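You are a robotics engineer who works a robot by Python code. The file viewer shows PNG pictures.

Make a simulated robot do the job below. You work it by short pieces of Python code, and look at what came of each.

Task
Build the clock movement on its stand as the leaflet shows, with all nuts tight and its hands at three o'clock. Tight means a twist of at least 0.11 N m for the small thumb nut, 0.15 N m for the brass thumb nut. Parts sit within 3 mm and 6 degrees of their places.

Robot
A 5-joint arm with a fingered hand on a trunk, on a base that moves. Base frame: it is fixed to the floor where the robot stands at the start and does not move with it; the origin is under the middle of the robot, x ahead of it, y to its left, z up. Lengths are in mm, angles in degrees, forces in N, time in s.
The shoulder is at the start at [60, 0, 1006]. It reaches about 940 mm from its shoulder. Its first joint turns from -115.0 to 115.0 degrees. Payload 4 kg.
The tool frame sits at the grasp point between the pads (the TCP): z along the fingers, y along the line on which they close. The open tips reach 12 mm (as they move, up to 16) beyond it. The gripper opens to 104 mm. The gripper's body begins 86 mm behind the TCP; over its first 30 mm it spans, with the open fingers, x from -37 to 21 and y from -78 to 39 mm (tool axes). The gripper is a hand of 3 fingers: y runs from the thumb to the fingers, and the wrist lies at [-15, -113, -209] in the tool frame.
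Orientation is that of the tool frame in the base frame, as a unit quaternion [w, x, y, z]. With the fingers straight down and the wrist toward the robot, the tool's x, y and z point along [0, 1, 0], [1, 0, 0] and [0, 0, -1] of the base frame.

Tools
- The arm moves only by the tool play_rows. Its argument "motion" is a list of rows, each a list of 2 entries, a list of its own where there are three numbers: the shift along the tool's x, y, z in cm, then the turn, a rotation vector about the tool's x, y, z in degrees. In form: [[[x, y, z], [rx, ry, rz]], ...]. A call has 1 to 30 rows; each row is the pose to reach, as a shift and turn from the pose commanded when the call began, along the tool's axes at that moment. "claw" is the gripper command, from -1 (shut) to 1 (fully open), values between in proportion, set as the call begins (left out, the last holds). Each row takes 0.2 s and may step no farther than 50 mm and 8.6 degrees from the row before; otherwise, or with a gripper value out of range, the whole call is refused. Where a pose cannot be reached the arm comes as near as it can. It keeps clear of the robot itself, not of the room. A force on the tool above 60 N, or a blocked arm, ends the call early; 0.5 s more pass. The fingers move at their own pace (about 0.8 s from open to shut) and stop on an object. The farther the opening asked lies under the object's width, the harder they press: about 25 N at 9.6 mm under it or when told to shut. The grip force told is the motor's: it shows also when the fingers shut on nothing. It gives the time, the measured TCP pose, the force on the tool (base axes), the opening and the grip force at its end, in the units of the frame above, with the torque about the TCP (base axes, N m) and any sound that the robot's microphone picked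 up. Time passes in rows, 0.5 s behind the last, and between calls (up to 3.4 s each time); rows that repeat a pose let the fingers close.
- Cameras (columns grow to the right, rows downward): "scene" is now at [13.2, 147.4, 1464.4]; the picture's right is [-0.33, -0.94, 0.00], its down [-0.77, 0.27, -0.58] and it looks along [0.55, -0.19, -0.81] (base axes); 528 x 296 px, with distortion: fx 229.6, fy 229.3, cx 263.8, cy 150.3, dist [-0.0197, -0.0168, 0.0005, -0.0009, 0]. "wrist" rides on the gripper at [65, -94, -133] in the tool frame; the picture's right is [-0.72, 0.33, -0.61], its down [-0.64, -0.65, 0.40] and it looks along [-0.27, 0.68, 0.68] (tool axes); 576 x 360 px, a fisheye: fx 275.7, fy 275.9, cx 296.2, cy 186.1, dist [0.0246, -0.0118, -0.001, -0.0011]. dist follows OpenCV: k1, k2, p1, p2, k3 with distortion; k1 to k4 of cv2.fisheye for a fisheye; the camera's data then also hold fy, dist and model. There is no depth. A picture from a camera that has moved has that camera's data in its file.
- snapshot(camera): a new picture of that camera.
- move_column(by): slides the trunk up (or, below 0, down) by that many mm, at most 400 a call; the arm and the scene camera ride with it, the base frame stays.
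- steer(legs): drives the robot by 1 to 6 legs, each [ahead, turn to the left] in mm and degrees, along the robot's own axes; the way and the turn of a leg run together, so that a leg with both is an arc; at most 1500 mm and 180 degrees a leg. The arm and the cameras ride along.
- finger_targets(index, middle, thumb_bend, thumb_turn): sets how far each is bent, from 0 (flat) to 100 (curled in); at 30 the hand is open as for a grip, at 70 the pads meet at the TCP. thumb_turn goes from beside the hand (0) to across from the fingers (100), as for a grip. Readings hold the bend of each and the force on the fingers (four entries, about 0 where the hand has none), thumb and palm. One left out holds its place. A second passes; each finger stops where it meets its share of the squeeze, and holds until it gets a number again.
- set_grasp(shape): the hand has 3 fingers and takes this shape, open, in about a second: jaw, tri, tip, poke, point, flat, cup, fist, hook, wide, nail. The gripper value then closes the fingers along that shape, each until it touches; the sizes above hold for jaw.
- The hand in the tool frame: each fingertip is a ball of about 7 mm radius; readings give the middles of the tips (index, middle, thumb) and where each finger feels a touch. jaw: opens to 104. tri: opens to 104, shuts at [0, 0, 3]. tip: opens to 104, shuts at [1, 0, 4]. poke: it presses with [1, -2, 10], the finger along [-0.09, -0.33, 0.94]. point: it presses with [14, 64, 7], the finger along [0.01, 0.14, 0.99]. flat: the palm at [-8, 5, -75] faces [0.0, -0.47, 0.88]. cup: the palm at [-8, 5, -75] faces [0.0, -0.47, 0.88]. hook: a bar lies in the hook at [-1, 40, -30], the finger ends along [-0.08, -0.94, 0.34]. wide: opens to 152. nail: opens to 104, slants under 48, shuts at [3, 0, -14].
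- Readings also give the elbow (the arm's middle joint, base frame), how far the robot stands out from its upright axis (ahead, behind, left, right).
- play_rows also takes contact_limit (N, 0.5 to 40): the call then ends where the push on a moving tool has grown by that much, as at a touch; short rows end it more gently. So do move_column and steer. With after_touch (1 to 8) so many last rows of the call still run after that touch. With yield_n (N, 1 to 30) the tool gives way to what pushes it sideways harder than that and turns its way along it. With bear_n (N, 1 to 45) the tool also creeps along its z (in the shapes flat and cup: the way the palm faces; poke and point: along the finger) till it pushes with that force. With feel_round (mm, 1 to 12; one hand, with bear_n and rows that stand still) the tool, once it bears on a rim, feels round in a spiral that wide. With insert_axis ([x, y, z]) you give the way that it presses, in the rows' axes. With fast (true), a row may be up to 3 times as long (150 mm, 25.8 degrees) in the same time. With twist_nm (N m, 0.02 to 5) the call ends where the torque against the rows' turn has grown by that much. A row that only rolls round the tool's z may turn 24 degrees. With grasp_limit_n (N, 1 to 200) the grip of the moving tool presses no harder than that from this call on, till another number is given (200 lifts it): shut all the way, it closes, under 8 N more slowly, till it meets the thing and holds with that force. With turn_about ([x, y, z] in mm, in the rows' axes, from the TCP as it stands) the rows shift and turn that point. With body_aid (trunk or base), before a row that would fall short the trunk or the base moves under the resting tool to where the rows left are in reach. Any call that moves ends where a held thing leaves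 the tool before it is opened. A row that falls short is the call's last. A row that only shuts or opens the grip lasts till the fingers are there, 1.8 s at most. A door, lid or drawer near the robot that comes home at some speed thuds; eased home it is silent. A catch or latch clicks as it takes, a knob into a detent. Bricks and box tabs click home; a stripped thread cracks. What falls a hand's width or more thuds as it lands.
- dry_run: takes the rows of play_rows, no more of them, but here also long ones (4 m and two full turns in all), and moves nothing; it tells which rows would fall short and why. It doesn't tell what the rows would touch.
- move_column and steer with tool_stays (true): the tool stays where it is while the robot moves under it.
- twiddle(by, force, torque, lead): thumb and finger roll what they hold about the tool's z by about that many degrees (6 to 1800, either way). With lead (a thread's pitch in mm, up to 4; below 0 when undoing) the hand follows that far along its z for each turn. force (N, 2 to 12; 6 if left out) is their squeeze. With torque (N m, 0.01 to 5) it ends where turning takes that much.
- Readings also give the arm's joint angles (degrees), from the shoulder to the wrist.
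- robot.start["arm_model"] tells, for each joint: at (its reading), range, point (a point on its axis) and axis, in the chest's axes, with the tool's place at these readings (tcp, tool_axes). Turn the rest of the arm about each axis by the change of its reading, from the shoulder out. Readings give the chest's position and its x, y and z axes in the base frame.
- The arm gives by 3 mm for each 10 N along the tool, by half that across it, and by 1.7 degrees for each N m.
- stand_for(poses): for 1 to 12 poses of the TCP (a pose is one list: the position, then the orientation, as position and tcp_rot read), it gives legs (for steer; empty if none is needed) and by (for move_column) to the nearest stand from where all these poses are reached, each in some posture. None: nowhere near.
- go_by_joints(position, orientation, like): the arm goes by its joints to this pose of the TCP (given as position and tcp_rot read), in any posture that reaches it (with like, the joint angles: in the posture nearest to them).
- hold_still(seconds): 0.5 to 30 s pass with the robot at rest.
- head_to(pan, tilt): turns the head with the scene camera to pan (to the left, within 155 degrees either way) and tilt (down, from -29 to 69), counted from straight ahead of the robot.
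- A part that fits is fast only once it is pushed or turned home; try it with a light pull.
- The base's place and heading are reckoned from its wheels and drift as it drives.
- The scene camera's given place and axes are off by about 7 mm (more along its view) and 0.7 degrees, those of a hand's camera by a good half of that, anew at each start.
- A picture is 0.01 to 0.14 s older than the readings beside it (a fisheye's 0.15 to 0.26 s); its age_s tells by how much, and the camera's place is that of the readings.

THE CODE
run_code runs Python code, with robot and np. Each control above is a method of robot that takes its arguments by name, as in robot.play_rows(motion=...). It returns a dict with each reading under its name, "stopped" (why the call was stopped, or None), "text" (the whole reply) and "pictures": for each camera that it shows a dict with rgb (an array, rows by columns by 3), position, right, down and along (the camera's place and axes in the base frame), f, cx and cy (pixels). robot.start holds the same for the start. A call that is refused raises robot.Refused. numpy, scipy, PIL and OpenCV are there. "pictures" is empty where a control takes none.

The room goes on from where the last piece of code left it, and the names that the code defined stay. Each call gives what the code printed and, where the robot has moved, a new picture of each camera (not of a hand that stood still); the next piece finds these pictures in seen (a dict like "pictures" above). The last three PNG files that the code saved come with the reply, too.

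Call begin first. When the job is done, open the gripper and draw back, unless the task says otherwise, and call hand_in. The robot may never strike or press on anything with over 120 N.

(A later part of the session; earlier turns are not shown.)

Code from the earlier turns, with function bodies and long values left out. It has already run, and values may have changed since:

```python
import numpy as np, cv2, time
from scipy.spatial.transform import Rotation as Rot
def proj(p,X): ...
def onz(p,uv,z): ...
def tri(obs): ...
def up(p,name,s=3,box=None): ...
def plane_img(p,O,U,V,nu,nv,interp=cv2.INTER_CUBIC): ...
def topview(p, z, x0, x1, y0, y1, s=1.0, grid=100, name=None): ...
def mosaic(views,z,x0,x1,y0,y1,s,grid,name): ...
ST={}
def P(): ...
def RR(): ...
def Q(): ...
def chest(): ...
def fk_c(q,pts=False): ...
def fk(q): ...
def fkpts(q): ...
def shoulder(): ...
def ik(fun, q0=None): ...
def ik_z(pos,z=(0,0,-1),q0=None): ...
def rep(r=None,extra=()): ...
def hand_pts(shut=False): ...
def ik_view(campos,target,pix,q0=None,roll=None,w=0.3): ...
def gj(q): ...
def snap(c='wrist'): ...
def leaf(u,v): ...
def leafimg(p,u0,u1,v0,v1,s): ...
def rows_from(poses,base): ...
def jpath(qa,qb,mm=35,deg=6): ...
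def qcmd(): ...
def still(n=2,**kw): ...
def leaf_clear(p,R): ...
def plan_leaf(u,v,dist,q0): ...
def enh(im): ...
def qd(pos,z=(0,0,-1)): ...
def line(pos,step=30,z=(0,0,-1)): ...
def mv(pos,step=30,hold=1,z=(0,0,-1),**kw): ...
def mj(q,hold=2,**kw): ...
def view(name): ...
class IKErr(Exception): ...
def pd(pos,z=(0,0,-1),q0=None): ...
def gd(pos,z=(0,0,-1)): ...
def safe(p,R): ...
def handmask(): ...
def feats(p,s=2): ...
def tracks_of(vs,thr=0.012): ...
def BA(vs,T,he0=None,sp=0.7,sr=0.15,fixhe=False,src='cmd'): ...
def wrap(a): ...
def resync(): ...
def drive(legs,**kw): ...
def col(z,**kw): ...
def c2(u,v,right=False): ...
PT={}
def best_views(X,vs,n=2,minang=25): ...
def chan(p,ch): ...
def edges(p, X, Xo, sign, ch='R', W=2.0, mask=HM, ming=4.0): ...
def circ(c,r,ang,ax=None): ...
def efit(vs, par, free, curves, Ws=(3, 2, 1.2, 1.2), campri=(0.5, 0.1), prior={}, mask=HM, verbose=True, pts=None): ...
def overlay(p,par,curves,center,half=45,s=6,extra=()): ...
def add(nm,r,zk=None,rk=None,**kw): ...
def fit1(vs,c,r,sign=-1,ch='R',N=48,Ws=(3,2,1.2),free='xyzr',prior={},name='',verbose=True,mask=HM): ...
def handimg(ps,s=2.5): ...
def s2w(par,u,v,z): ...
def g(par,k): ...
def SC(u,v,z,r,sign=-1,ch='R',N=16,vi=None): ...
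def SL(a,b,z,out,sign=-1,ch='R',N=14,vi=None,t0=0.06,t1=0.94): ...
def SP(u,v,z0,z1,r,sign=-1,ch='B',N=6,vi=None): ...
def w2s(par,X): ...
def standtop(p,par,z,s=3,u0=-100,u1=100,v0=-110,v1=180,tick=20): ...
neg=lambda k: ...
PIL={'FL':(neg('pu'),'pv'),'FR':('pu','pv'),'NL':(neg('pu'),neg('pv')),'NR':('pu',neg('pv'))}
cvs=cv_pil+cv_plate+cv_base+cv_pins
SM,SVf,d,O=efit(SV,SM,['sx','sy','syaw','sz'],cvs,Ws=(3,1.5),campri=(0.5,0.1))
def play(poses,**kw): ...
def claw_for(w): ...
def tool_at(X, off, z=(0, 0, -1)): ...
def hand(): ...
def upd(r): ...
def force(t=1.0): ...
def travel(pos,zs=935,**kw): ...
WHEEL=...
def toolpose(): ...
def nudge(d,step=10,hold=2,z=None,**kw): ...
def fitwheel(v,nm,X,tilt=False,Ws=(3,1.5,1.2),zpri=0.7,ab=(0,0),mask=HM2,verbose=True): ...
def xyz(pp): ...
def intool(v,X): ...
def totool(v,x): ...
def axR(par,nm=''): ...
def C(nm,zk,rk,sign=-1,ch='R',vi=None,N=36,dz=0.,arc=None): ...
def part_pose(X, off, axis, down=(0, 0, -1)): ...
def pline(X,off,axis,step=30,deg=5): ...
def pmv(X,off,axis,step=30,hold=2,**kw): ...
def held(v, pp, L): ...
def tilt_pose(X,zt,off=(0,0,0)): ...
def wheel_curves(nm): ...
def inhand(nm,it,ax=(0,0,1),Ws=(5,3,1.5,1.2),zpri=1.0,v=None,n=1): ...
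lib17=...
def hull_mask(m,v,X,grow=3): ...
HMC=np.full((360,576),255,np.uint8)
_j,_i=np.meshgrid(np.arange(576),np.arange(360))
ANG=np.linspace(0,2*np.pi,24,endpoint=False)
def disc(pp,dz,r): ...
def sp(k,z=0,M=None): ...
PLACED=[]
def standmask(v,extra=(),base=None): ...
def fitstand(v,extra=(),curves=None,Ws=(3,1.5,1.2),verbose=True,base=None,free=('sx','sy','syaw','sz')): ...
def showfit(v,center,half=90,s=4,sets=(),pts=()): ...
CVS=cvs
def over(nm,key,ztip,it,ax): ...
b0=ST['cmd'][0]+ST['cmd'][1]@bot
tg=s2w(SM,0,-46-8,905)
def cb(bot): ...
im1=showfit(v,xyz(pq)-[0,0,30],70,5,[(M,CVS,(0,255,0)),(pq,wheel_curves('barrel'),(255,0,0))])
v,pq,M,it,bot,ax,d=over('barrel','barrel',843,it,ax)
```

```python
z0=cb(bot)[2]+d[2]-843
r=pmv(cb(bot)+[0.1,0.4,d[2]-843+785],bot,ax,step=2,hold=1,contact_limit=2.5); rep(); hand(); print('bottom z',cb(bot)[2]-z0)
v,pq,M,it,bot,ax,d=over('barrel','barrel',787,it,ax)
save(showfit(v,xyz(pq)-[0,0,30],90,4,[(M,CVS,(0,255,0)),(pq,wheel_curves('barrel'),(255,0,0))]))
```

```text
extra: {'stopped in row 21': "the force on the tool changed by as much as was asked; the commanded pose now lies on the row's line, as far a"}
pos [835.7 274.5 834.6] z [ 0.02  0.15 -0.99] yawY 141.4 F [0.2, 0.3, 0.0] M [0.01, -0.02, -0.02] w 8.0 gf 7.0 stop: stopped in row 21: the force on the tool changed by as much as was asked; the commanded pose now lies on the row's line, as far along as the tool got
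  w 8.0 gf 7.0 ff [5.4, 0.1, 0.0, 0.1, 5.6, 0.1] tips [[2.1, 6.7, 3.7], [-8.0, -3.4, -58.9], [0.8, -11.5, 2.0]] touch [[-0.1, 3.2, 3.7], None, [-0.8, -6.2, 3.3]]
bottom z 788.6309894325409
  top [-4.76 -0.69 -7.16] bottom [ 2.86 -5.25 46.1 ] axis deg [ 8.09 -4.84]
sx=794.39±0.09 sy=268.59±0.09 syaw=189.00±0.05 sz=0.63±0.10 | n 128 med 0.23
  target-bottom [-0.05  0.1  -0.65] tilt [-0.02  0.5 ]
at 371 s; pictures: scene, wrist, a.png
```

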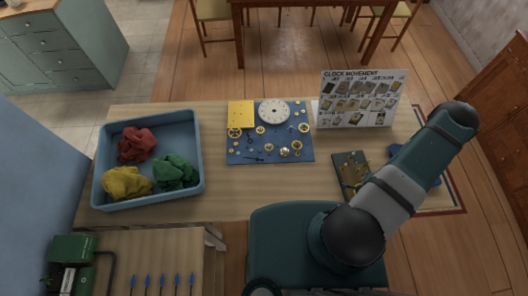

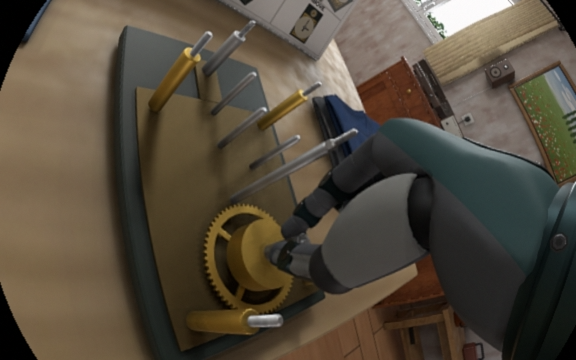

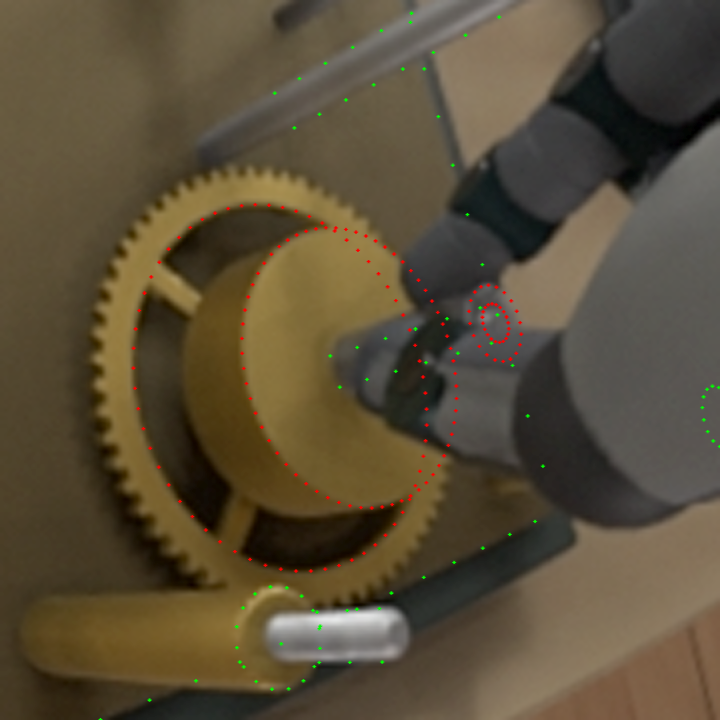

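```python
still(4,claw=claw_for(26)); hand()
r=nudge([0,0,30],step=5,hold=0,contact_limit=3); r=nudge([0,0,85],step=20,hold=2); rep()
PLACED.append(('barrel',793,42)); PLACED.append(('barrel',810,25))
v=view(); M=fitstand(v); pq=fitwheel(v,'barrel',sp('barrel',841,M),tilt=True,zpri=3); print(xyz(pq)-sp('barrel',787,M))
lib18=r'''
def hand_caps(w=10,mid=True):
    h=(w-10)/2
    th=[(0,-12-h,3),(2,-19-h*.9,-15),(5,-29-h*.5,-46),(8,-27,-90)]
    ix=[(1,12+h,4),(2,21+h*.9,-8),(5,28+h*.65,-32),(12,29,-76)]
    md=[(-9,-6,-50),(-9,0,-26),(-9,31,-26),(-9,29,-76)]
    c=[(th[0],th[1],7),(th[1],th[2],8.5),(th[2],th[3],14),(ix[0],ix[1],7),(ix[1],ix[2],7.5),(ix[2],ix[3],8.5)]
    if mid: c+=[(md[0],md[1],7),(md[1],md[2],7.5),(md[2],md[3],8.5)]
    c+=[((x,27,-80),(x,-55,-125),13) for x in(-15,-2,11)]+[((65,-94,-133),(65,-110,-150),25),((-15,-60,-135),(-15,-113,-209),40)]
    return c
def stand_caps():
    c={k:(sp(k,790),sp(k,842),3) for k in('anchor','escape','third','barrel')}
    c['centre']=(sp('centre',790),sp('centre',896),3.5); c['bell']=(sp('bell',790),sp('bell',853),5)
    for k in PIL: c[k]=(sp(k,790),sp(k,858),5)
    return c
def clearance(p,R,caps,obs):
    t=np.linspace(0,1,14)[:,None]; out={}
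    for k,(a,b,r) in obs.items():
        a=np.array(a,float); d=np.array(b)-a; m=1e9
        for u,w,rr in caps:
            X=p+(np.array(u)*(1-t)+np.array(w)*t)@R.T; s=np.clip((X-a)@d/(d@d),0,1)
            m=min(m,np.linalg.norm(X-a-s[:,None]*d,axis=1).min()-r-rr)
        out[k]=round(float(m),1)
    return out
def tax(phi,psi=0): 
    a=np.array([np.tan(np.radians(phi)),np.tan(np.radians(psi)),1.]); return a/np.linalg.norm(a)
'''
open('lib18.py','w').write(lib18); exec(lib18)
for key in ('centre','third','escape','anchor'):
    for phi in (-30,-20,-10,0,10,20,30):
        try: p,R=part_pose(sp(key,833),(0,0,3),tax(phi))
        except IKErr as e: print(key,phi,'IK'); continue
        o=stand_caps(); 
        if key!='centre': o.pop(key)
        cl=clearance(p,R,hand_caps(18),o); k=min(cl,key=cl.get); print(key,phi,'yaw %.0f'%np.degrees(np.arctan2(R[1,1],R[0,1])),k,cl[k],end=' | ')
    print()
```

```text
w 26.5 gf 0.0 ff [0.0, 0.0, 0.0, 0.0, 0.0, 0.0] tips [[0.8, 20.8, 3.2], [-8.8, -4.2, -47.2], [-0.6, -21.2, 3.4]] touch None
pos [835.5 272.8 949. ] z [ 0.02  0.16 -0.99] yawY 141.6 F [0.1, -0.4, 0.1] M [0.0, 0.0, -0.03] w 26.4 gf 0.1 stop: None
sx=794.58±0.10 sy=268.32±0.11 syaw=189.07±0.06 sz=0.66±0.19 | n 164 med 0.18
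x=839.93±0.14 y=276.05±0.31 z=841.91±0.56 a=-0.51±0.21 b=0.13±0.27 | n 136 med 0.17
[-0.07  0.47 54.24]
centre -30 yaw 100 centre 5.5 | centre -20 yaw 109 centre 5.5 | centre -10 yaw 122 centre 2.9 | centre 0 yaw 136 centre -2.0 | centre 10 yaw 151 centre -7.4 | centre 20 yaw 164 centre -9.5 | centre 30 yaw 174 centre -4.3 | 
third -30 yaw 101 centre -17.0 | third -20 yaw 110 centre -10.7 | third -10 yaw 123 centre -5.3 | third 0 yaw 137 centre -4.2 | third 10 yaw 151 centre -5.4 | third 20 yaw 164 centre -7.2 | third 30 yaw 174 centre -8.0 | 
escape -30 yaw 105 third 0.6 | escape -20 yaw 115 third 6.5 | escape -10 yaw 127 third 14.0 | escape 0 yaw 141 anchor 11.0 | escape 10 yaw 156 anchor 2.7 | escape 20 yaw 168 anchor -4.0 | escape 30 yaw 179 anchor -4.2 | 
anchor -30 yaw 108 escape 4.7 | anchor -20 yaw 118 FR 8.1 | anchor -10 yaw 130 FR 10.4 | anchor 0 yaw 144 escape 12.9 | anchor 10 yaw 158 bell 7.8 | anchor 20 yaw 171 bell 5.2 | anchor 30 yaw -179 escape 4.9 |
at 376 s; pictures: scene, wrist
```

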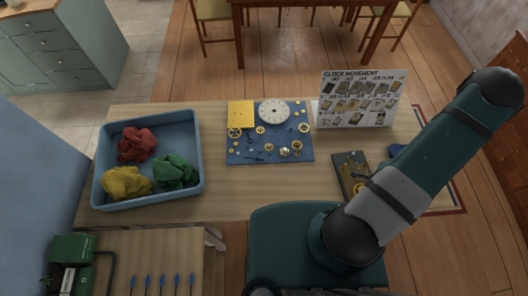

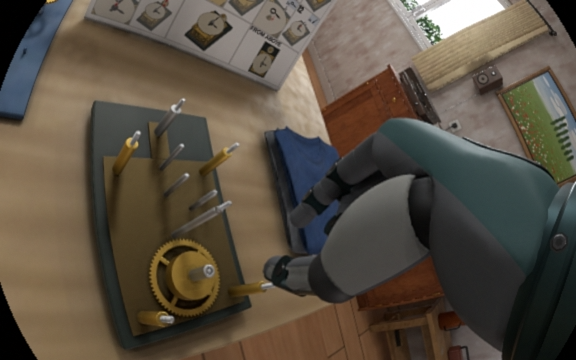

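```python
lib19=r'''
def cb(off): return ST['cmd'][0]+ST['cmd'][1]@np.array(off,float)
def psync(X,off,axis):
    p,R=part_pose(X,off,axis); q=ik(lambda a,b,q: np.r_[a-p,300*Rot.from_matrix(R.T@b).as_rotvec()])[0]; gj(q); ST['cmd_lost']=False
def approach(nm,X,axis,depth=12,off=(0.3,-1.3,3.3),w=32,zs=930,fit=None,above=32):
    off=np.array(off,float); X=np.array(X,float); fit=fit or (lambda v,X: xyz(fitwheel(v,nm,X,verbose=False)))
    still(2,claw=claw_for(w))
    c=cb(off)
    if c[2]<zs-5: nudge([0,0,zs-c[2]],step=25,hold=0)
    pmv(np.r_[X[:2],zs],off,axis,hold=0); psync(np.r_[X[:2],zs],off,axis)
    pmv(X+[0,0,above-depth],off,axis,hold=3)
    for k in range(3):
        v=view(); Xm=fit(v,X); d=Xm-[0,0,depth]-totool(v,off); print('  part',Xm,'d',d)
        if k==0:
            pmv(cb(off)+np.r_[d[:2],0],off,axis,hold=0); r=pmv(cb(off)+[0,0,d[2]],off,axis,step=5,contact_limit=2.5)
            if r['stopped']: rep(); return v,Xm
        elif np.linalg.norm(d)>0.6 and k==1: pmv(cb(off)+d,off,axis)
        else: break
    return v,Xm
def over(nm,key,ztip,it,ax,Ws=(3,1.5,1.2)):
    v,pq,it,bot,ax=inhand(nm,it,ax,Ws=Ws)
    M=fitstand(v,[disc(pq,dz,r) for dz,r in WHEEL[nm]['R']])
    b=totool(v,bot); tgt=sp(key,ztip,M); d=tgt-b; print('  target-bottom',d,'tilt',np.round([pq['a'],pq['b']],2))
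    return v,pq,M,it,bot,ax,d
'''
open('lib19.py','w').write(lib19); exec(lib19)
pmv([700,120,950],(0,0,0),(0,0,1),hold=0)
ax0=tax(-20); v,Xm=approach('centre',PT['centre']*[1,1,0]+[0,0,823.6],ax0); rep()
pq=dict(x=Xm[0],y=Xm[1],z=Xm[2]); save(overlay(v,pq,wheel_curves('centre'),Xm,80,4))
```

```text
part [ 536.82 -320.97  823.98] d [  0.19  -0.34 -31.32]
  part [ 536.33 -320.7   823.98] d [-0.25  1.   -0.26]
  part [ 536.1  -321.1   823.82] d [ 0.16 -0.05  0.22]
pos [ 534.5 -320.   814.2] z [ 0.01 -0.34 -0.94] yawY -177.6 F [0.3, 0.1, -0.2] M [-0.01, 0.03, 0.02] w 31.3 gf 0.1 stop: None
at 388 s; pictures: scene, wrist, a.png
```

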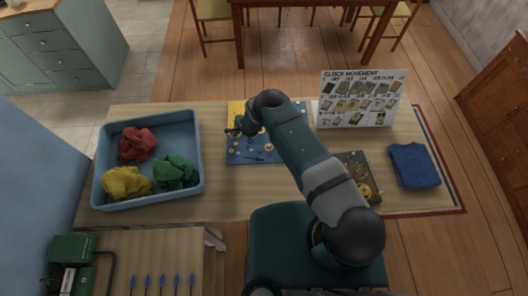

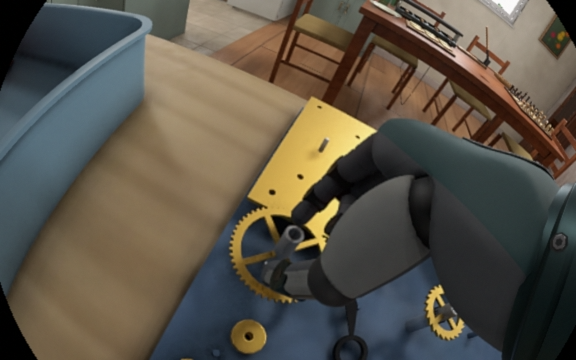

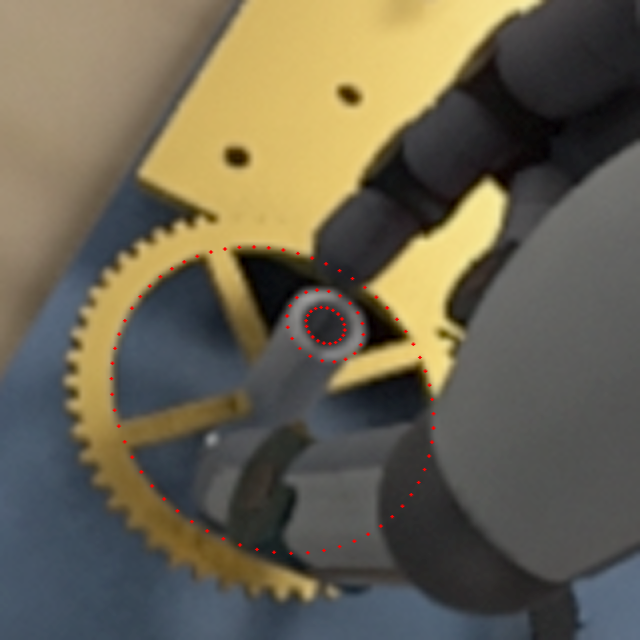

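```python
WHEEL['centre']['hole']=3.6
def grab(nm,v,Xm,ax0,N=5,w=4,lift=26):
    it=intool(v,Xm)
    r=still(5,claw=claw_for(w),grasp_limit_n=N); hand()
    v1,pq1,it,bot,ax=inhand(nm,it,ax0,Ws=(3,1.5,1.2))
    r=nudge([0,0,lift],step=3,hold=1,contact_limit=4); rep(); hand()
    v,pq,it,bot,ax=inhand(nm,it,ax)
    save(np.hstack([overlay(v1,pq1,wheel_curves(nm),xyz(pq1),70,4),overlay(v,pq,wheel_curves(nm),xyz(pq),70,4)]))
    return v,pq,it,bot,ax
v,pq,it,bot,ax=grab('centre',v,Xm,ax0)
```

```text
w 6.2 gf 2.9 ff [2.8, 0.0, 0.0, 0.0, 3.2, 0.0] tips [[1.1, 10.5, 3.5], [-8.7, -3.0, -53.9], [0.7, -10.6, 2.6]] touch [[2.7, 6.7, 4.4], None, [0.8, -5.7, 3.4]]
  top [ 6.12  0.49 -8.61] bottom [-13.61  -2.19  41.59] axis deg [-20.93  -2.85]
pos [ 533.5 -319.   839.6] z [ 0.01 -0.34 -0.94] yawY -177.6 F [0.3, -0.3, -0.6] M [0.03, -0.02, -0.02] w 6.4 gf 5.1 stop: None
  w 6.4 gf 5.1 ff [4.4, 0.1, 0.0, 0.0, 4.5, 0.0] tips [[1.1, 10.5, 3.5], [-8.6, -3.5, -55.7], [0.4, -11.6, 2.7]] touch [[2.8, 6.4, 3.6], None, [1.8, -4.6, 4.1]]
  top [ 6.99  0.86 -8.41] bottom [-12.18  -2.5   41.96] axis deg [-20.34  -3.56]
at 392 s; pictures: scene, wrist, a.png
```

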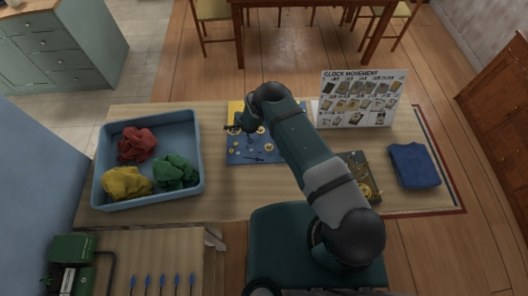

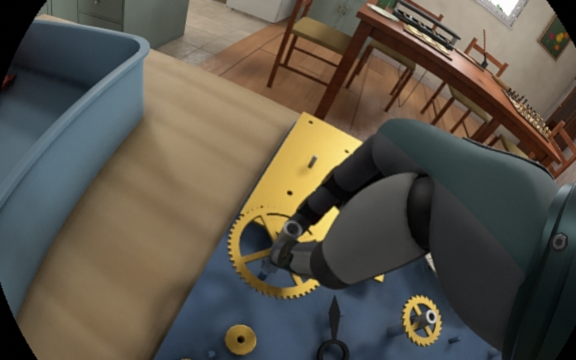

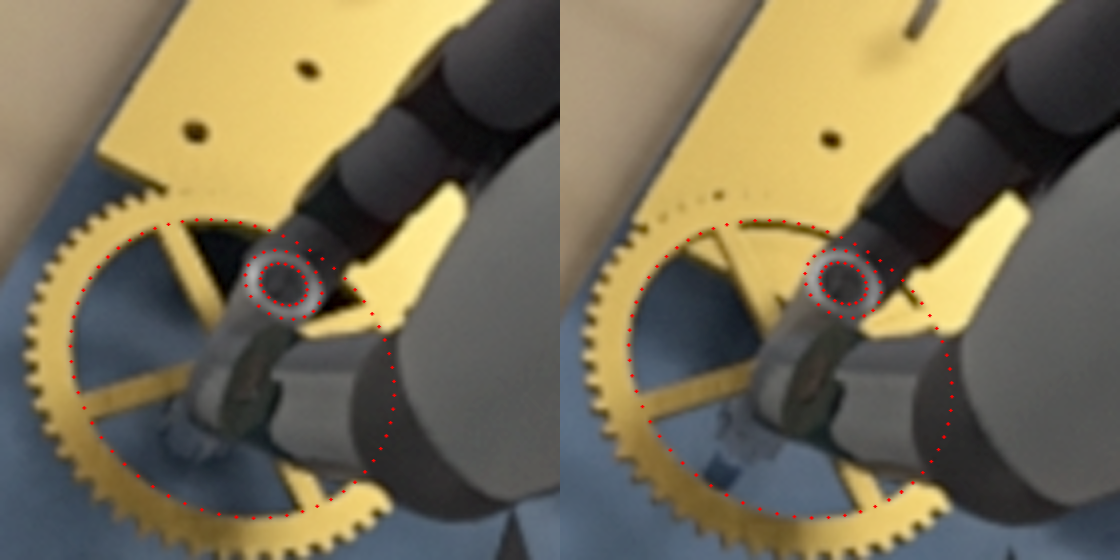

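```python
def gp(it,ax): return it+ax*(3.3-it[2])/ax[2]
for i in range(3):
    v,pq,it,bot,ax=inhand('centre',it,ax,Ws=(3,1.5,1.2)); print(ST['clock'],gp(it,ax)); upd(robot.hold_still(seconds=1.0)); hand()
```

```text
top [ 7.11  0.84 -8.45] bottom [-12.23  -2.55  41.86] axis deg [-20.52  -3.59]
392.0 [2.59 0.05 3.3 ]
  w 6.4 gf 5.0 ff [4.4, 0.0, 0.0, 0.0, 4.3, 0.0] tips [[1.1, 10.5, 3.5], [-8.6, -3.5, -55.7], [0.4, -11.6, 2.7]] touch [[1.5, 6.5, 3.5], None, [1.7, -5.1, 4.4]]
  top [ 6.93  0.85 -8.38] bottom [-11.97  -2.48  42.1 ] axis deg [-20.05  -3.54]
393.0 [2.56 0.08 3.3 ]
  w 6.4 gf 5.5 ff [4.4, 0.0, 0.0, 0.1, 4.4, 0.1] tips [[1.1, 10.5, 3.5], [-8.6, -3.5, -55.7], [0.4, -11.6, 2.7]] touch [[2.0, 6.4, 3.3], None, [1.8, -5.1, 3.9]]
  top [ 6.97  0.87 -8.38] bottom [-12.    -2.49  42.07] axis deg [-20.13  -3.57]
394.0 [2.57 0.09 3.3 ]
  w 5.9 gf 5.4 ff [4.6, 0.1, 0.1, 0.0, 4.7, 0.0] tips [[1.1, 10.5, 3.5], [-8.6, -3.5, -55.7], [-0.5, -10.8, 3.5]] touch [[1.5, 6.4, 4.4], None, [1.4, -5.7, 4.1]]
at 395 s; pictures: scene, wrist
```

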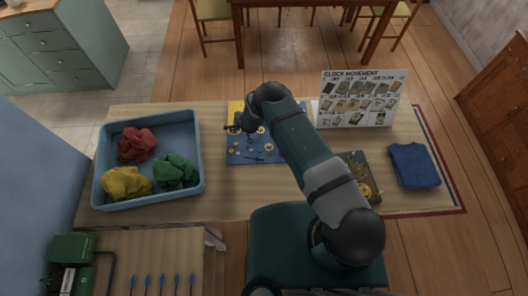

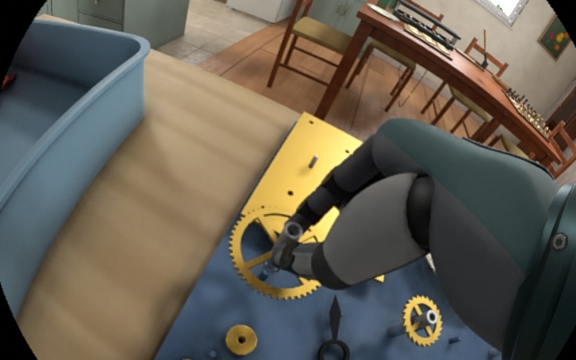

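```python
def carry(key,zb,bot,ax,via=(680,100),step=20):
    c=cb(bot); t=sp(key,zb); ps=[]; old=ST['cmd']
    for w in (np.r_[c[:2],zb],np.r_[via,zb],t):
        q=pline(w,bot,ax,step); ps+=q; ST['cmd']=q[-1]
    ST['cmd']=old; return play(ps+ps[-1:]*3)
r=carry('centre',912,bot,ax); rep(); hand()
v,pq,M,it,bot,ax,d=over('centre','centre',898,it,ax,Ws=(4,2,1.2)); print(gp(it,ax))
save(showfit(v,xyz(pq)-[0,0,70],120,3,[(M,CVS,(0,255,0)),(pq,wheel_curves('centre'),(255,0,0))],[(totool(v,bot),(255,255,0)),(sp('centre',898,M),(0,255,255))]))
```

```text
extra: {'stopped in row 30': 'the held thing left the tool; the commanded pose is now the measured one'}
pos [681.8  96.  957.7] z [-0.28 -0.23 -0.94] yawY 138.9 F [-0.3, 0.2, 0.1] M [0.0, -0.02, 0.01] w 5.4 gf 0.1 stop: stopped in row 30: the held thing left the tool; the commanded pose is now the measured one
  w 5.4 gf 0.1 ff [0.0, 0.0, 0.0, 0.0, 0.0, 0.1] tips [[0.5, 8.8, 4.2], [-8.6, -4.2, -48.9], [-0.2, -8.6, 3.2]] touch None
  top [ 9.31 -1.79 -7.68] bottom [-12.82  -2.83  41.57] axis deg [-23.48  -1.1 ]
sx=790.31±0.12 sy=267.32±0.41 syaw=189.10±0.12 sz=0.08±0.55 | n 61 med 0.23
  target-bottom [110.15 173.28 -16.1 ] tilt [-0.5  -4.46]
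[ 4.37 -2.02  3.3 ]
at 402 s; pictures: scene, wrist, a.png
```

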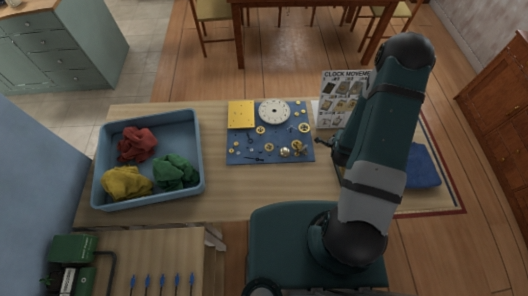

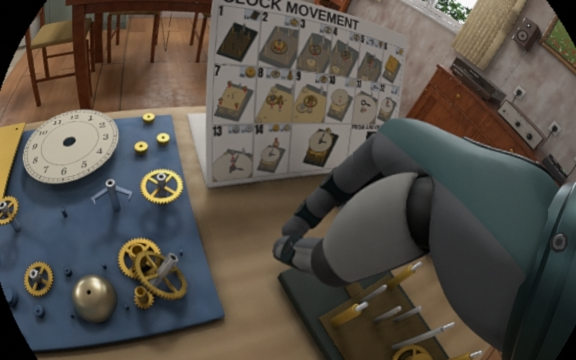

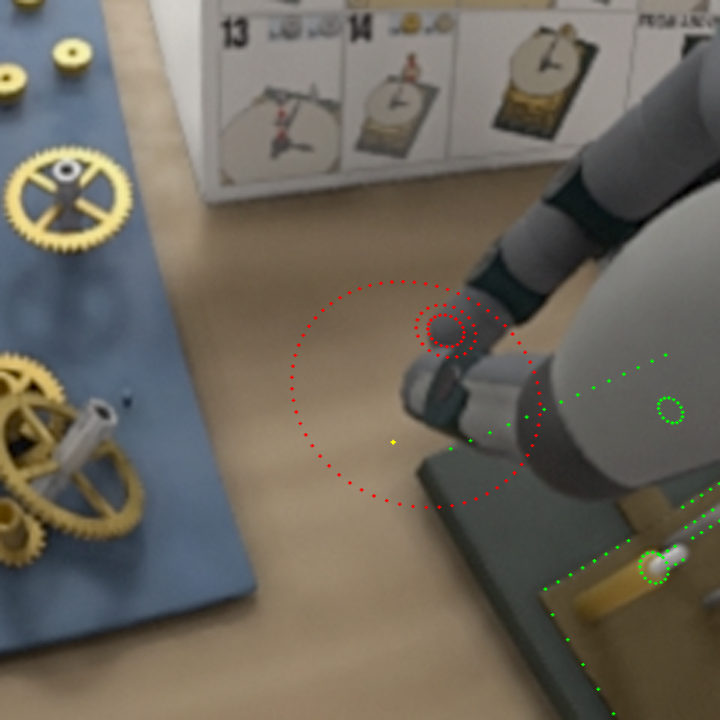

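```python
print(r['text'][-400:])
gd((680,80,950)); FV=[]
for pos in [(690,70,880),(620,90,880),(560,70,880),(640,20,880),(720,20,870)]:
    mv(pos,hold=3); FV.append(view())
X0=np.array([620,15,795.])
save(np.vstack([np.hstack([overlay(FV[i],{},[],X0,65,4) for i in ii]) for ii in ((0,1,2),(3,4,4))]))
```

```text
of: [0.0, 0.0]
trunk travel left (down, up): [-849.0, 141.0]
robot x, y, heading: [1156.7, -1.3, -179.1]
stands out: [501.0, 286.0, 326.0, 326.0]
chest position: [1156.9, -4.6, 1335.2]
chest axes: [[-0.9999, -0.0103, -0.0005], [0.0103, -0.9999, -0.0012], [-0.0005, -0.0012, 1.0]]
head pan, tilt: [0.0, 61.9]
stopped in row 30: the held thing left the tool; the commanded pose is now the measured one
at 410 s; pictures: scene, wrist, a.png
```

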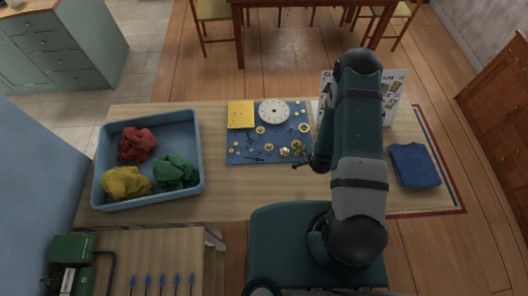

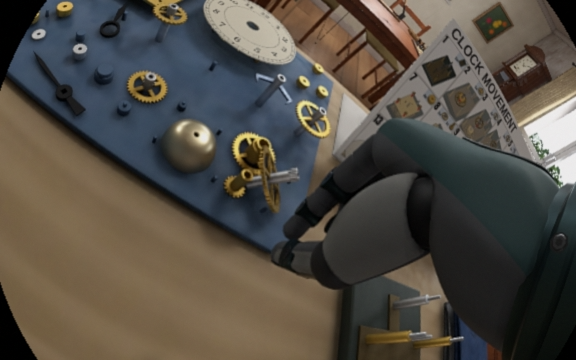

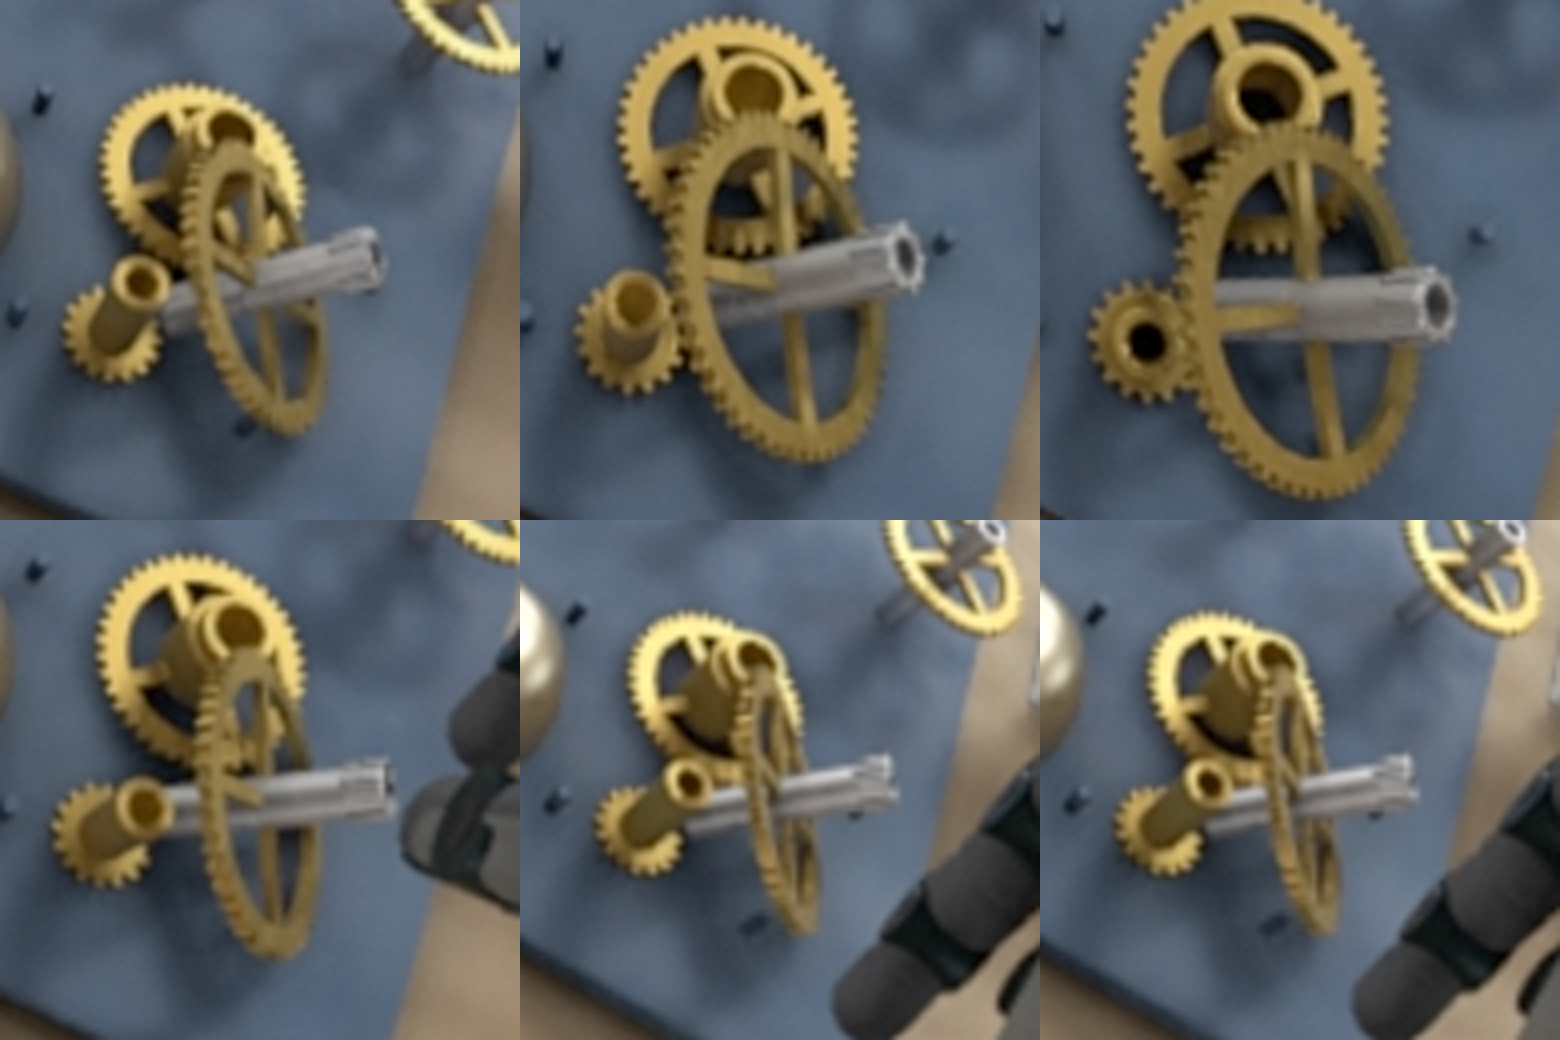

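```python
upd(robot.set_grasp(shape='tri'))
ax0=tax(0); v,Xm=approach('third',np.array([506.3,32.4,823.6]),ax0,depth=7.5,off=(0,1.3,3.7),w=28,zs=890); rep()
it=intool(v,Xm); print(it)
for w in (9,4.5):
    r=still(5,claw=claw_for(w),grasp_limit_n=12); hand()
    v1,pq1,it,bot,ax=inhand('third',it,ax0,Ws=(3,1.5,1.2))
save(overlay(v1,pq1,wheel_curves('third'),xyz(pq1),70,5))
```

```text
part [507.08  32.88 824.11] d [  1.23   0.48 -31.  ]
  part [506.44  32.79 823.82] d [-1.72 -0.55 -0.23]
  part [506.63  32.18 823.86] d [1.18 0.22 0.23]
pos [506.4  31.5 819.1] z [-0. -0. -1.] yawY 175.1 F [-0.3, 0.2, -0.4] M [-0.03, 0.01, -0.01] w 29.8 gf 0.0 stop: None
[-0.3   0.16 -4.03]
  w 9.9 gf 2.6 ff [0.2, 0.3, 0.0, 0.1, 0.3, 0.0] tips [[7.2, 10.8, 4.6], [-9.6, 10.2, 2.8], [-0.1, -10.6, 2.0]] touch [None, [-5.1, 4.3, 3.1], None]
  top [ 0.67  1.27 -4.28] bottom [-1.11 -0.19 49.67] axis deg [-1.89 -1.54]
  w 7.3 gf 6.6 ff [2.3, 2.4, 0.1, 0.1, 4.2, 0.1] tips [[8.7, 9.2, 4.2], [-8.8, 8.0, 2.2], [0.1, -8.9, 2.3]] touch [[6.0, 4.9, 3.4], [-4.9, 4.3, 3.1], [0.4, -2.2, 2.2]]
  top [ 0.79  1.53 -4.91] bottom [-1.03 -0.54 49.01] axis deg [-1.93 -2.21]
at 424 s; pictures: scene, wrist, a.png
```

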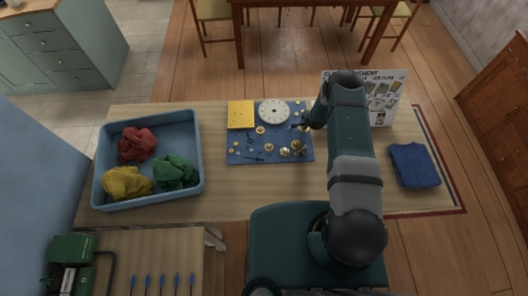

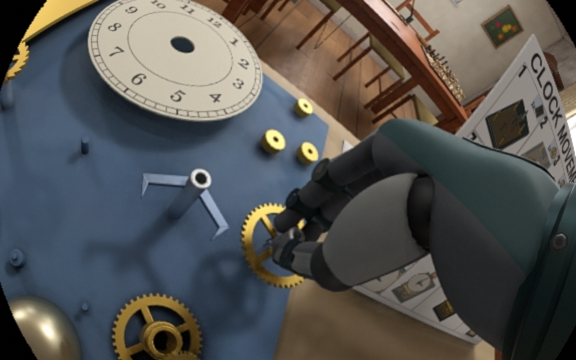

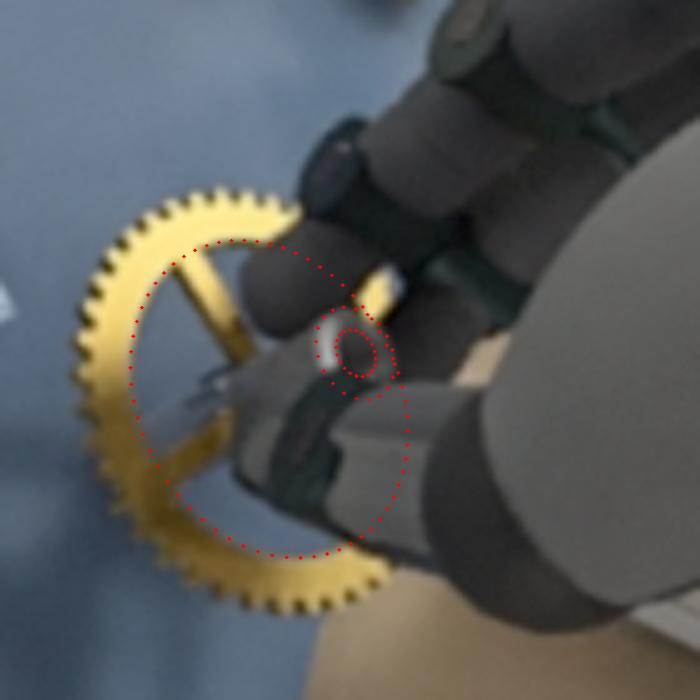

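```python
def gp(it,ax,z=3.3): return it+ax*(z-it[2])/ax[2]
r=nudge([0,0,6],step=2,hold=1); hand()
def jiggle(n=12,a=1.5):
    p,R=ST['cmd']; return play([(p+[0,0,a*(i%2)],R) for i in range(1,n+1)]+[(p,R)])
for i in range(5):
    v,pq,it,bot,ax=inhand('third',it,ax,Ws=(3,1.5,1.2)); print(ST['clock'],gp(it,ax))
    r=jiggle(16); hand()
    if r['stopped'] or np.abs(gp(it,ax)[0])>3: break
save(overlay(v,pq,wheel_curves('third'),xyz(pq),70,5))
```

```text
w 7.1 gf 7.0 ff [2.2, 2.4, 0.0, 0.0, 4.2, 0.1] tips [[8.7, 9.2, 4.2], [-8.8, 8.0, 2.2], [0.1, -8.9, 2.3]] touch [[5.3, 3.8, 2.8], [-4.0, 4.0, 2.9], [-0.1, -2.5, 2.1]]
  top [ 0.98  1.27 -4.92] bottom [-0.93 -0.34 49.02] axis deg [-2.03 -1.71]
425.3 [0.69 1.02 3.3 ]
  w 4.1 gf 3.4 ff [2.0, 1.9, 0.0, 0.0, 3.2, 0.0] tips [[8.9, 8.0, 3.5], [-8.9, 7.9, 4.6], [-0.1, -10.0, 3.5]] touch [[4.2, 4.2, 4.2], [-4.8, 3.9, 3.8], [0.2, -4.0, 2.2]]
  top [ 0.84  1.06 -4.13] bottom [ 0.08 -1.19 49.81] axis deg [-0.8  -2.39]
429.2 [0.74 0.75 3.3 ]
  w 5.4 gf 2.0 ff [1.1, 1.4, 0.1, 0.0, 1.5, 0.1] tips [[9.2, 9.2, 3.7], [-8.1, 7.5, 4.7], [-0.1, -10.0, 3.5]] touch [[4.6, 5.0, 4.2], [-4.1, 4.3, 4.5], [0.3, -3.7, 3.0]]
  top [ 1.1   0.94 -3.4 ] bottom [ 0.36 -1.41 50.54] axis deg [-0.79 -2.49]
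432.7 [1.01 0.65 3.3 ]
  w 5.4 gf 2.7 ff [1.1, 1.4, 0.0, 0.0, 1.5, 0.0] tips [[9.2, 9.2, 3.7], [-8.1, 7.5, 4.7], [-0.1, -10.0, 3.5]] touch [[4.3, 3.9, 3.7], [-3.9, 4.1, 4.4], [0.1, -3.9, 2.9]]
  top [ 1.02  1.14 -3.14] bottom [ 0.3  -1.36 50.8 ] axis deg [-0.77 -2.65]
436.2 [0.94 0.84 3.3 ]
  w 5.4 gf 1.8 ff [1.1, 1.3, 0.0, 0.0, 1.5, 0.0] tips [[9.2, 9.2, 3.7], [-8.1, 7.5, 4.7], [-0.1, -10.0, 3.5]] touch [[5.4, 4.9, 4.2], [-4.3, 4.3, 4.6], [-0.3, -4.3, 2.9]]
  top [ 1.01  1.16 -3.02] bottom [ 0.38 -1.27 50.93] axis deg [-0.67 -2.58]
439.7 [0.94 0.87 3.3 ]
  w 5.4 gf 2.3 ff [1.1, 1.4, 0.0, 0.0, 1.5, 0.0] tips [[9.2, 9.2, 3.7], [-8.1, 7.5, 4.7], [-0.1, -10.0, 3.5]] touch [[5.3, 4.6, 4.0], [-4.3, 4.0, 3.9], [0.1, -4.4, 2.9]]
at 443 s; pictures: scene, wrist, a.png
```

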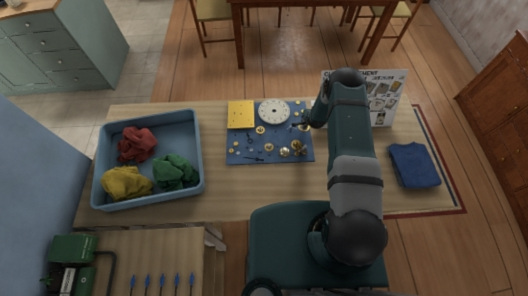

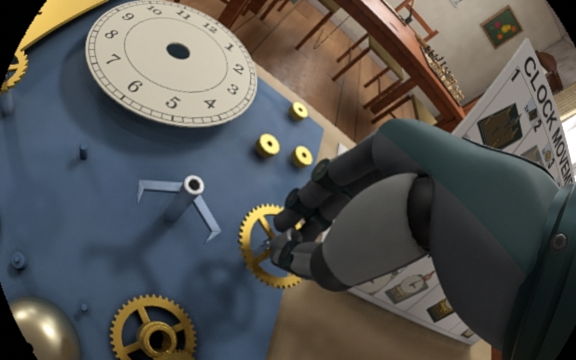

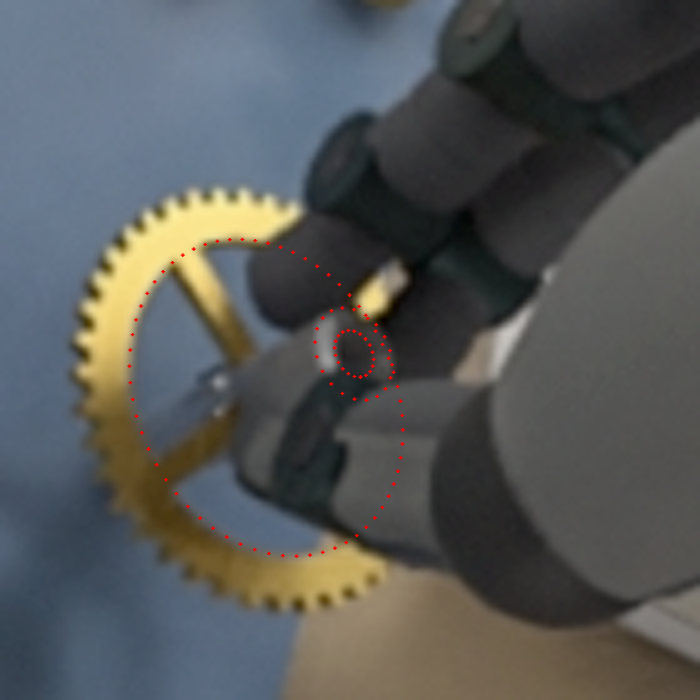

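```python
r=nudge([0,0,-4],step=1,hold=1,contact_limit=2); still(3,claw=claw_for(22)); hand()
v=view(); Xm=xyz(fitwheel(v,'third',[506.4,32.4,823.6])); it=intool(v,Xm); print(it)
nudge([0,0,-4.6-it[2]][:2]+[-(it[2]+4.6)]); v=view(); Xm=xyz(fitwheel(v,'third',Xm)); it=intool(v,Xm); print(it)
r=still(6,claw=claw_for(2.8),grasp_limit_n=12); hand()
r=nudge([0,0,7],step=2,hold=1); hand(); ax=ax0
for i in range(5):
    v,pq,it,bot,ax=inhand('third',it,ax,Ws=(3,1.5,1.2)); print(ST['clock'],gp(it,ax))
    r=jiggle(16); hand()
    if r['stopped'] or np.abs(gp(it,ax)[0])>3: break
```

```text
w 22.5 gf 0.1 ff [0.1, 0.1, 0.0, 0.0, 0.1, 0.1] tips [[9.2, 17.7, 3.7], [-8.3, 18.1, 4.5], [0.4, -18.5, 3.4]] touch None
x=506.75±0.37 y=31.82±0.24 z=824.00±0.50 | n 55 med 0.25
[-0.25  0.13 -1.31]
x=507.22±0.38 y=31.32±0.26 z=824.16±0.50 | n 53 med 0.22
[-0.05 -0.5  -4.92]
  w 5.1 gf 5.1 ff [1.7, 1.7, 0.1, 0.0, 2.5, 0.0] tips [[8.6, 7.3, 3.6], [-8.3, 8.1, 4.6], [-0.3, -11.2, 3.5]] touch [[4.6, 3.6, 2.4], [-3.6, 3.7, 3.9], [0.2, -4.7, 2.7]]
  w 5.2 gf 7.2 ff [2.7, 2.2, 0.0, 0.0, 3.9, 0.0] tips [[8.6, 7.3, 3.6], [-8.8, 8.4, 4.3], [0.0, -10.9, 2.8]] touch [[5.3, 2.5, 4.7], [-5.7, 4.4, 3.1], [0.9, -3.8, 2.1]]
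  top [ 0.   -0.18 -5.59] bottom [-0.53 -0.7  48.41] axis deg [-0.57 -0.56]
450.5 [-0.08 -0.26  3.3 ]
  w 5.0 gf 5.7 ff [2.3, 2.8, 0.1, 0.0, 3.8, 0.0] tips [[9.2, 6.2, 3.5], [-8.1, 8.8, 4.2], [0.0, -10.9, 2.8]] touch [[5.0, 2.8, 2.8], [-5.6, 4.4, 4.3], [-0.2, -3.9, 2.9]]
  top [ 0.17 -0.7  -5.82] bottom [-1.48  0.42 48.14] axis deg [-1.75  1.19]
454.4 [-0.11 -0.51  3.3 ]
  w 3.8 gf 2.4 ff [2.0, 1.8, 0.0, 0.1, 2.4, 0.1] tips [[7.9, 7.2, 4.4], [-9.0, 7.7, 4.0], [-0.9, -11.5, 2.8]] touch [[3.8, 3.4, 3.4], [-5.1, 4.6, 3.9], [0.1, -4.9, 2.1]]
  top [ 0.05 -0.83 -5.75] bottom [-1.38  0.34 48.22] axis deg [-1.52  1.25]
458.0 [-0.19 -0.64  3.3 ]
  w 4.3 gf 4.2 ff [2.0, 2.0, 0.0, 0.0, 2.6, 0.0] tips [[7.6, 5.9, 3.8], [-9.0, 7.7, 4.0], [-0.9, -11.5, 2.8]] touch [[3.5, 3.0, 3.9], [-5.2, 3.9, 3.3], [0.1, -4.6, 2.5]]
  top [-0.13 -0.72 -5.5 ] bottom [-0.59  0.04 48.5 ] axis deg [-0.48  0.81]
461.7 [-0.21 -0.6   3.3 ]
  w 4.3 gf 4.1 ff [2.0, 2.0, 0.1, 0.1, 2.6, 0.0] tips [[7.6, 5.9, 3.8], [-9.0, 7.7, 4.0], [-0.9, -11.5, 2.8]] touch [[4.1, 3.1, 3.7], [-5.9, 4.3, 4.0], [0.6, -5.9, 3.1]]
  top [-0.26 -1.03 -5.49] bottom [-0.24  0.75 48.48] axis deg [0.02 1.89]
465.3 [-0.25 -0.74  3.3 ]
  w 4.9 gf 6.5 ff [2.1, 2.0, 0.0, 0.0, 2.9, 0.0] tips [[9.3, 6.9, 3.3], [-8.2, 8.9, 3.8], [0.1, -10.7, 3.0]] touch [[5.1, 2.4, 3.1], [-5.2, 4.0, 3.4], [0.5, -4.7, 2.1]]
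at 469 s; pictures: scene, wrist
```

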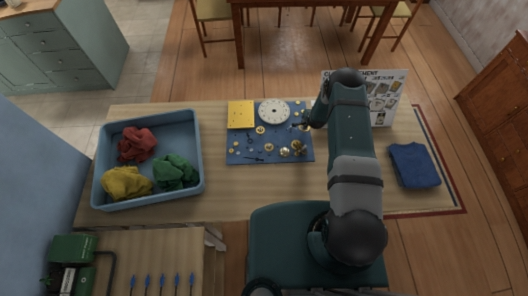

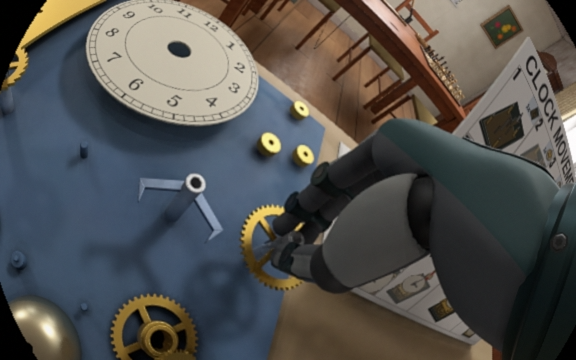

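```python
r=nudge([0,0,-6.5],step=1,hold=1,contact_limit=2); still(3,claw=claw_for(26)); hand()
nudge([0,0,60],step=10)
# fallen wheel: click the pinion end, the hub and the top end
def pix(i,x,y,col_,row_):
    u,v_=proj(FV[i],X0)[0]; u0=int(np.clip(u-65,0,576-130)); v0=int(np.clip(v_-65,0,360-130))
    return (u0+(x-520*col_+.5)/4-.5, v0+(y-520*row_+.5)/4-.5)
pe,e1=tri([(FV[0],pix(0,377,259,0,0)),(FV[1],pix(1,906,259,1,0)),(FV[2],pix(2,1437,304,2,0)),(FV[3],pix(3,388,791,0,1)),(FV[4],pix(4,891,783,1,1))]); print(pe,e1)
hub,e2=tri([(FV[0],pix(0,256,290,0,0)),(FV[1],pix(1,785,288,1,0)),(FV[2],pix(2,1305,314,2,0)),(FV[3],pix(3,262,805,0,1)),(FV[4],pix(4,778,798,1,1))]); print(hub,e2,np.linalg.norm(pe-hub))
a_=(pe-hub)/np.linalg.norm(pe-hub); print(a_,np.degrees(np.arcsin(a_[2])),np.degrees(np.arctan2(a_[1],a_[0])))
lib20=r'''
def frame_from(az,el):
    az,el=np.radians([az,el]); a=np.array([np.cos(el)*np.cos(az),np.cos(el)*np.sin(az),np.sin(el)]); u=np.array([-np.sin(az),np.cos(az),0]); return np.stack([u,np.cross(a,u),a],1)
def GC(s,r,sign=-1,ch='R',N=64,vi=None):
    ang=np.linspace(0,2*np.pi,N,endpoint=False); u=np.stack([np.cos(ang),np.sin(ang),0*ang],1)
    def fn(par,p):
        M=frame_from(par['az'],par['el']); c=xyz(par)+M[:,2]*s; uu=u@M.T; return c+r*uu,c+(r+.5)*uu
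    return (fn,sign,ch,vi)
def GP(s0,s1,r,sign=-1,ch='B',N=8):
    out=[]
    for sd in (1,-1):
        def fn(par,p,sd=sd):
            a=frame_from(par['az'],par['el'])[:,2]; c=xyz(par)+np.linspace(s0,s1,N)[:,None]*a; n=np.cross(a,c[0]-p['position']); n=sd*n/np.linalg.norm(n)
            return c+n*r,c+n*(r+.5)
        out.append((fn,sign,ch,None))
    return out
'''
open('lib20.py','w').write(lib20); exec(lib20)
cvF=[GC(0,27.63,1,'Y'),GC(27,3.6,1,'L',16)]+GP(3,17,6)
fp=dict(x=hub[0],y=hub[1],z=hub[2],az=np.degrees(np.arctan2(a_[1],a_[0])),el=np.degrees(np.arcsin(a_[2])))
fp,tv,d,O=efit(FV,fp,list(fp),cvF,Ws=(3,2,1.2),campri=(0.5,0.1),mask=HMC)
save(np.hstack([overlay(tv[i],fp,cvF+[GC(-27,6,N=16)],X0,55,4) for i in (0,2,3)]))
```

```text
w 24.8 gf 0.1 ff [0.0, 0.1, 0.0, 0.0, 0.1, 0.1] tips [[9.5, 20.1, 3.6], [-10.0, 19.6, 4.4], [0.0, -21.9, 3.0]] touch None
[613.75  35.61 812.11] [array([-0.2, -0.8]), array([ 0.6, -0.5]), array([-0.4,  0.5]), array([-0.1, -0. ]), array([-0.1,  0.8])]
[623.58  17.01 792.12] [array([ 0.8, -1. ]), array([-0.5, -0.5]), array([-0.6, -0.3]), array([-0.3,  0.1]), array([0.3, 1.4])] 29.024199280375736
[-0.34  0.64  0.69] 43.53259036172018 117.83986188953594
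x=622.56±0.32 y=17.91±0.26 z=792.64±0.46 az=116.42±0.24 el=44.76±0.15 | n 325 med 0.24
at 475 s; pictures: scene, wrist, a.png
```

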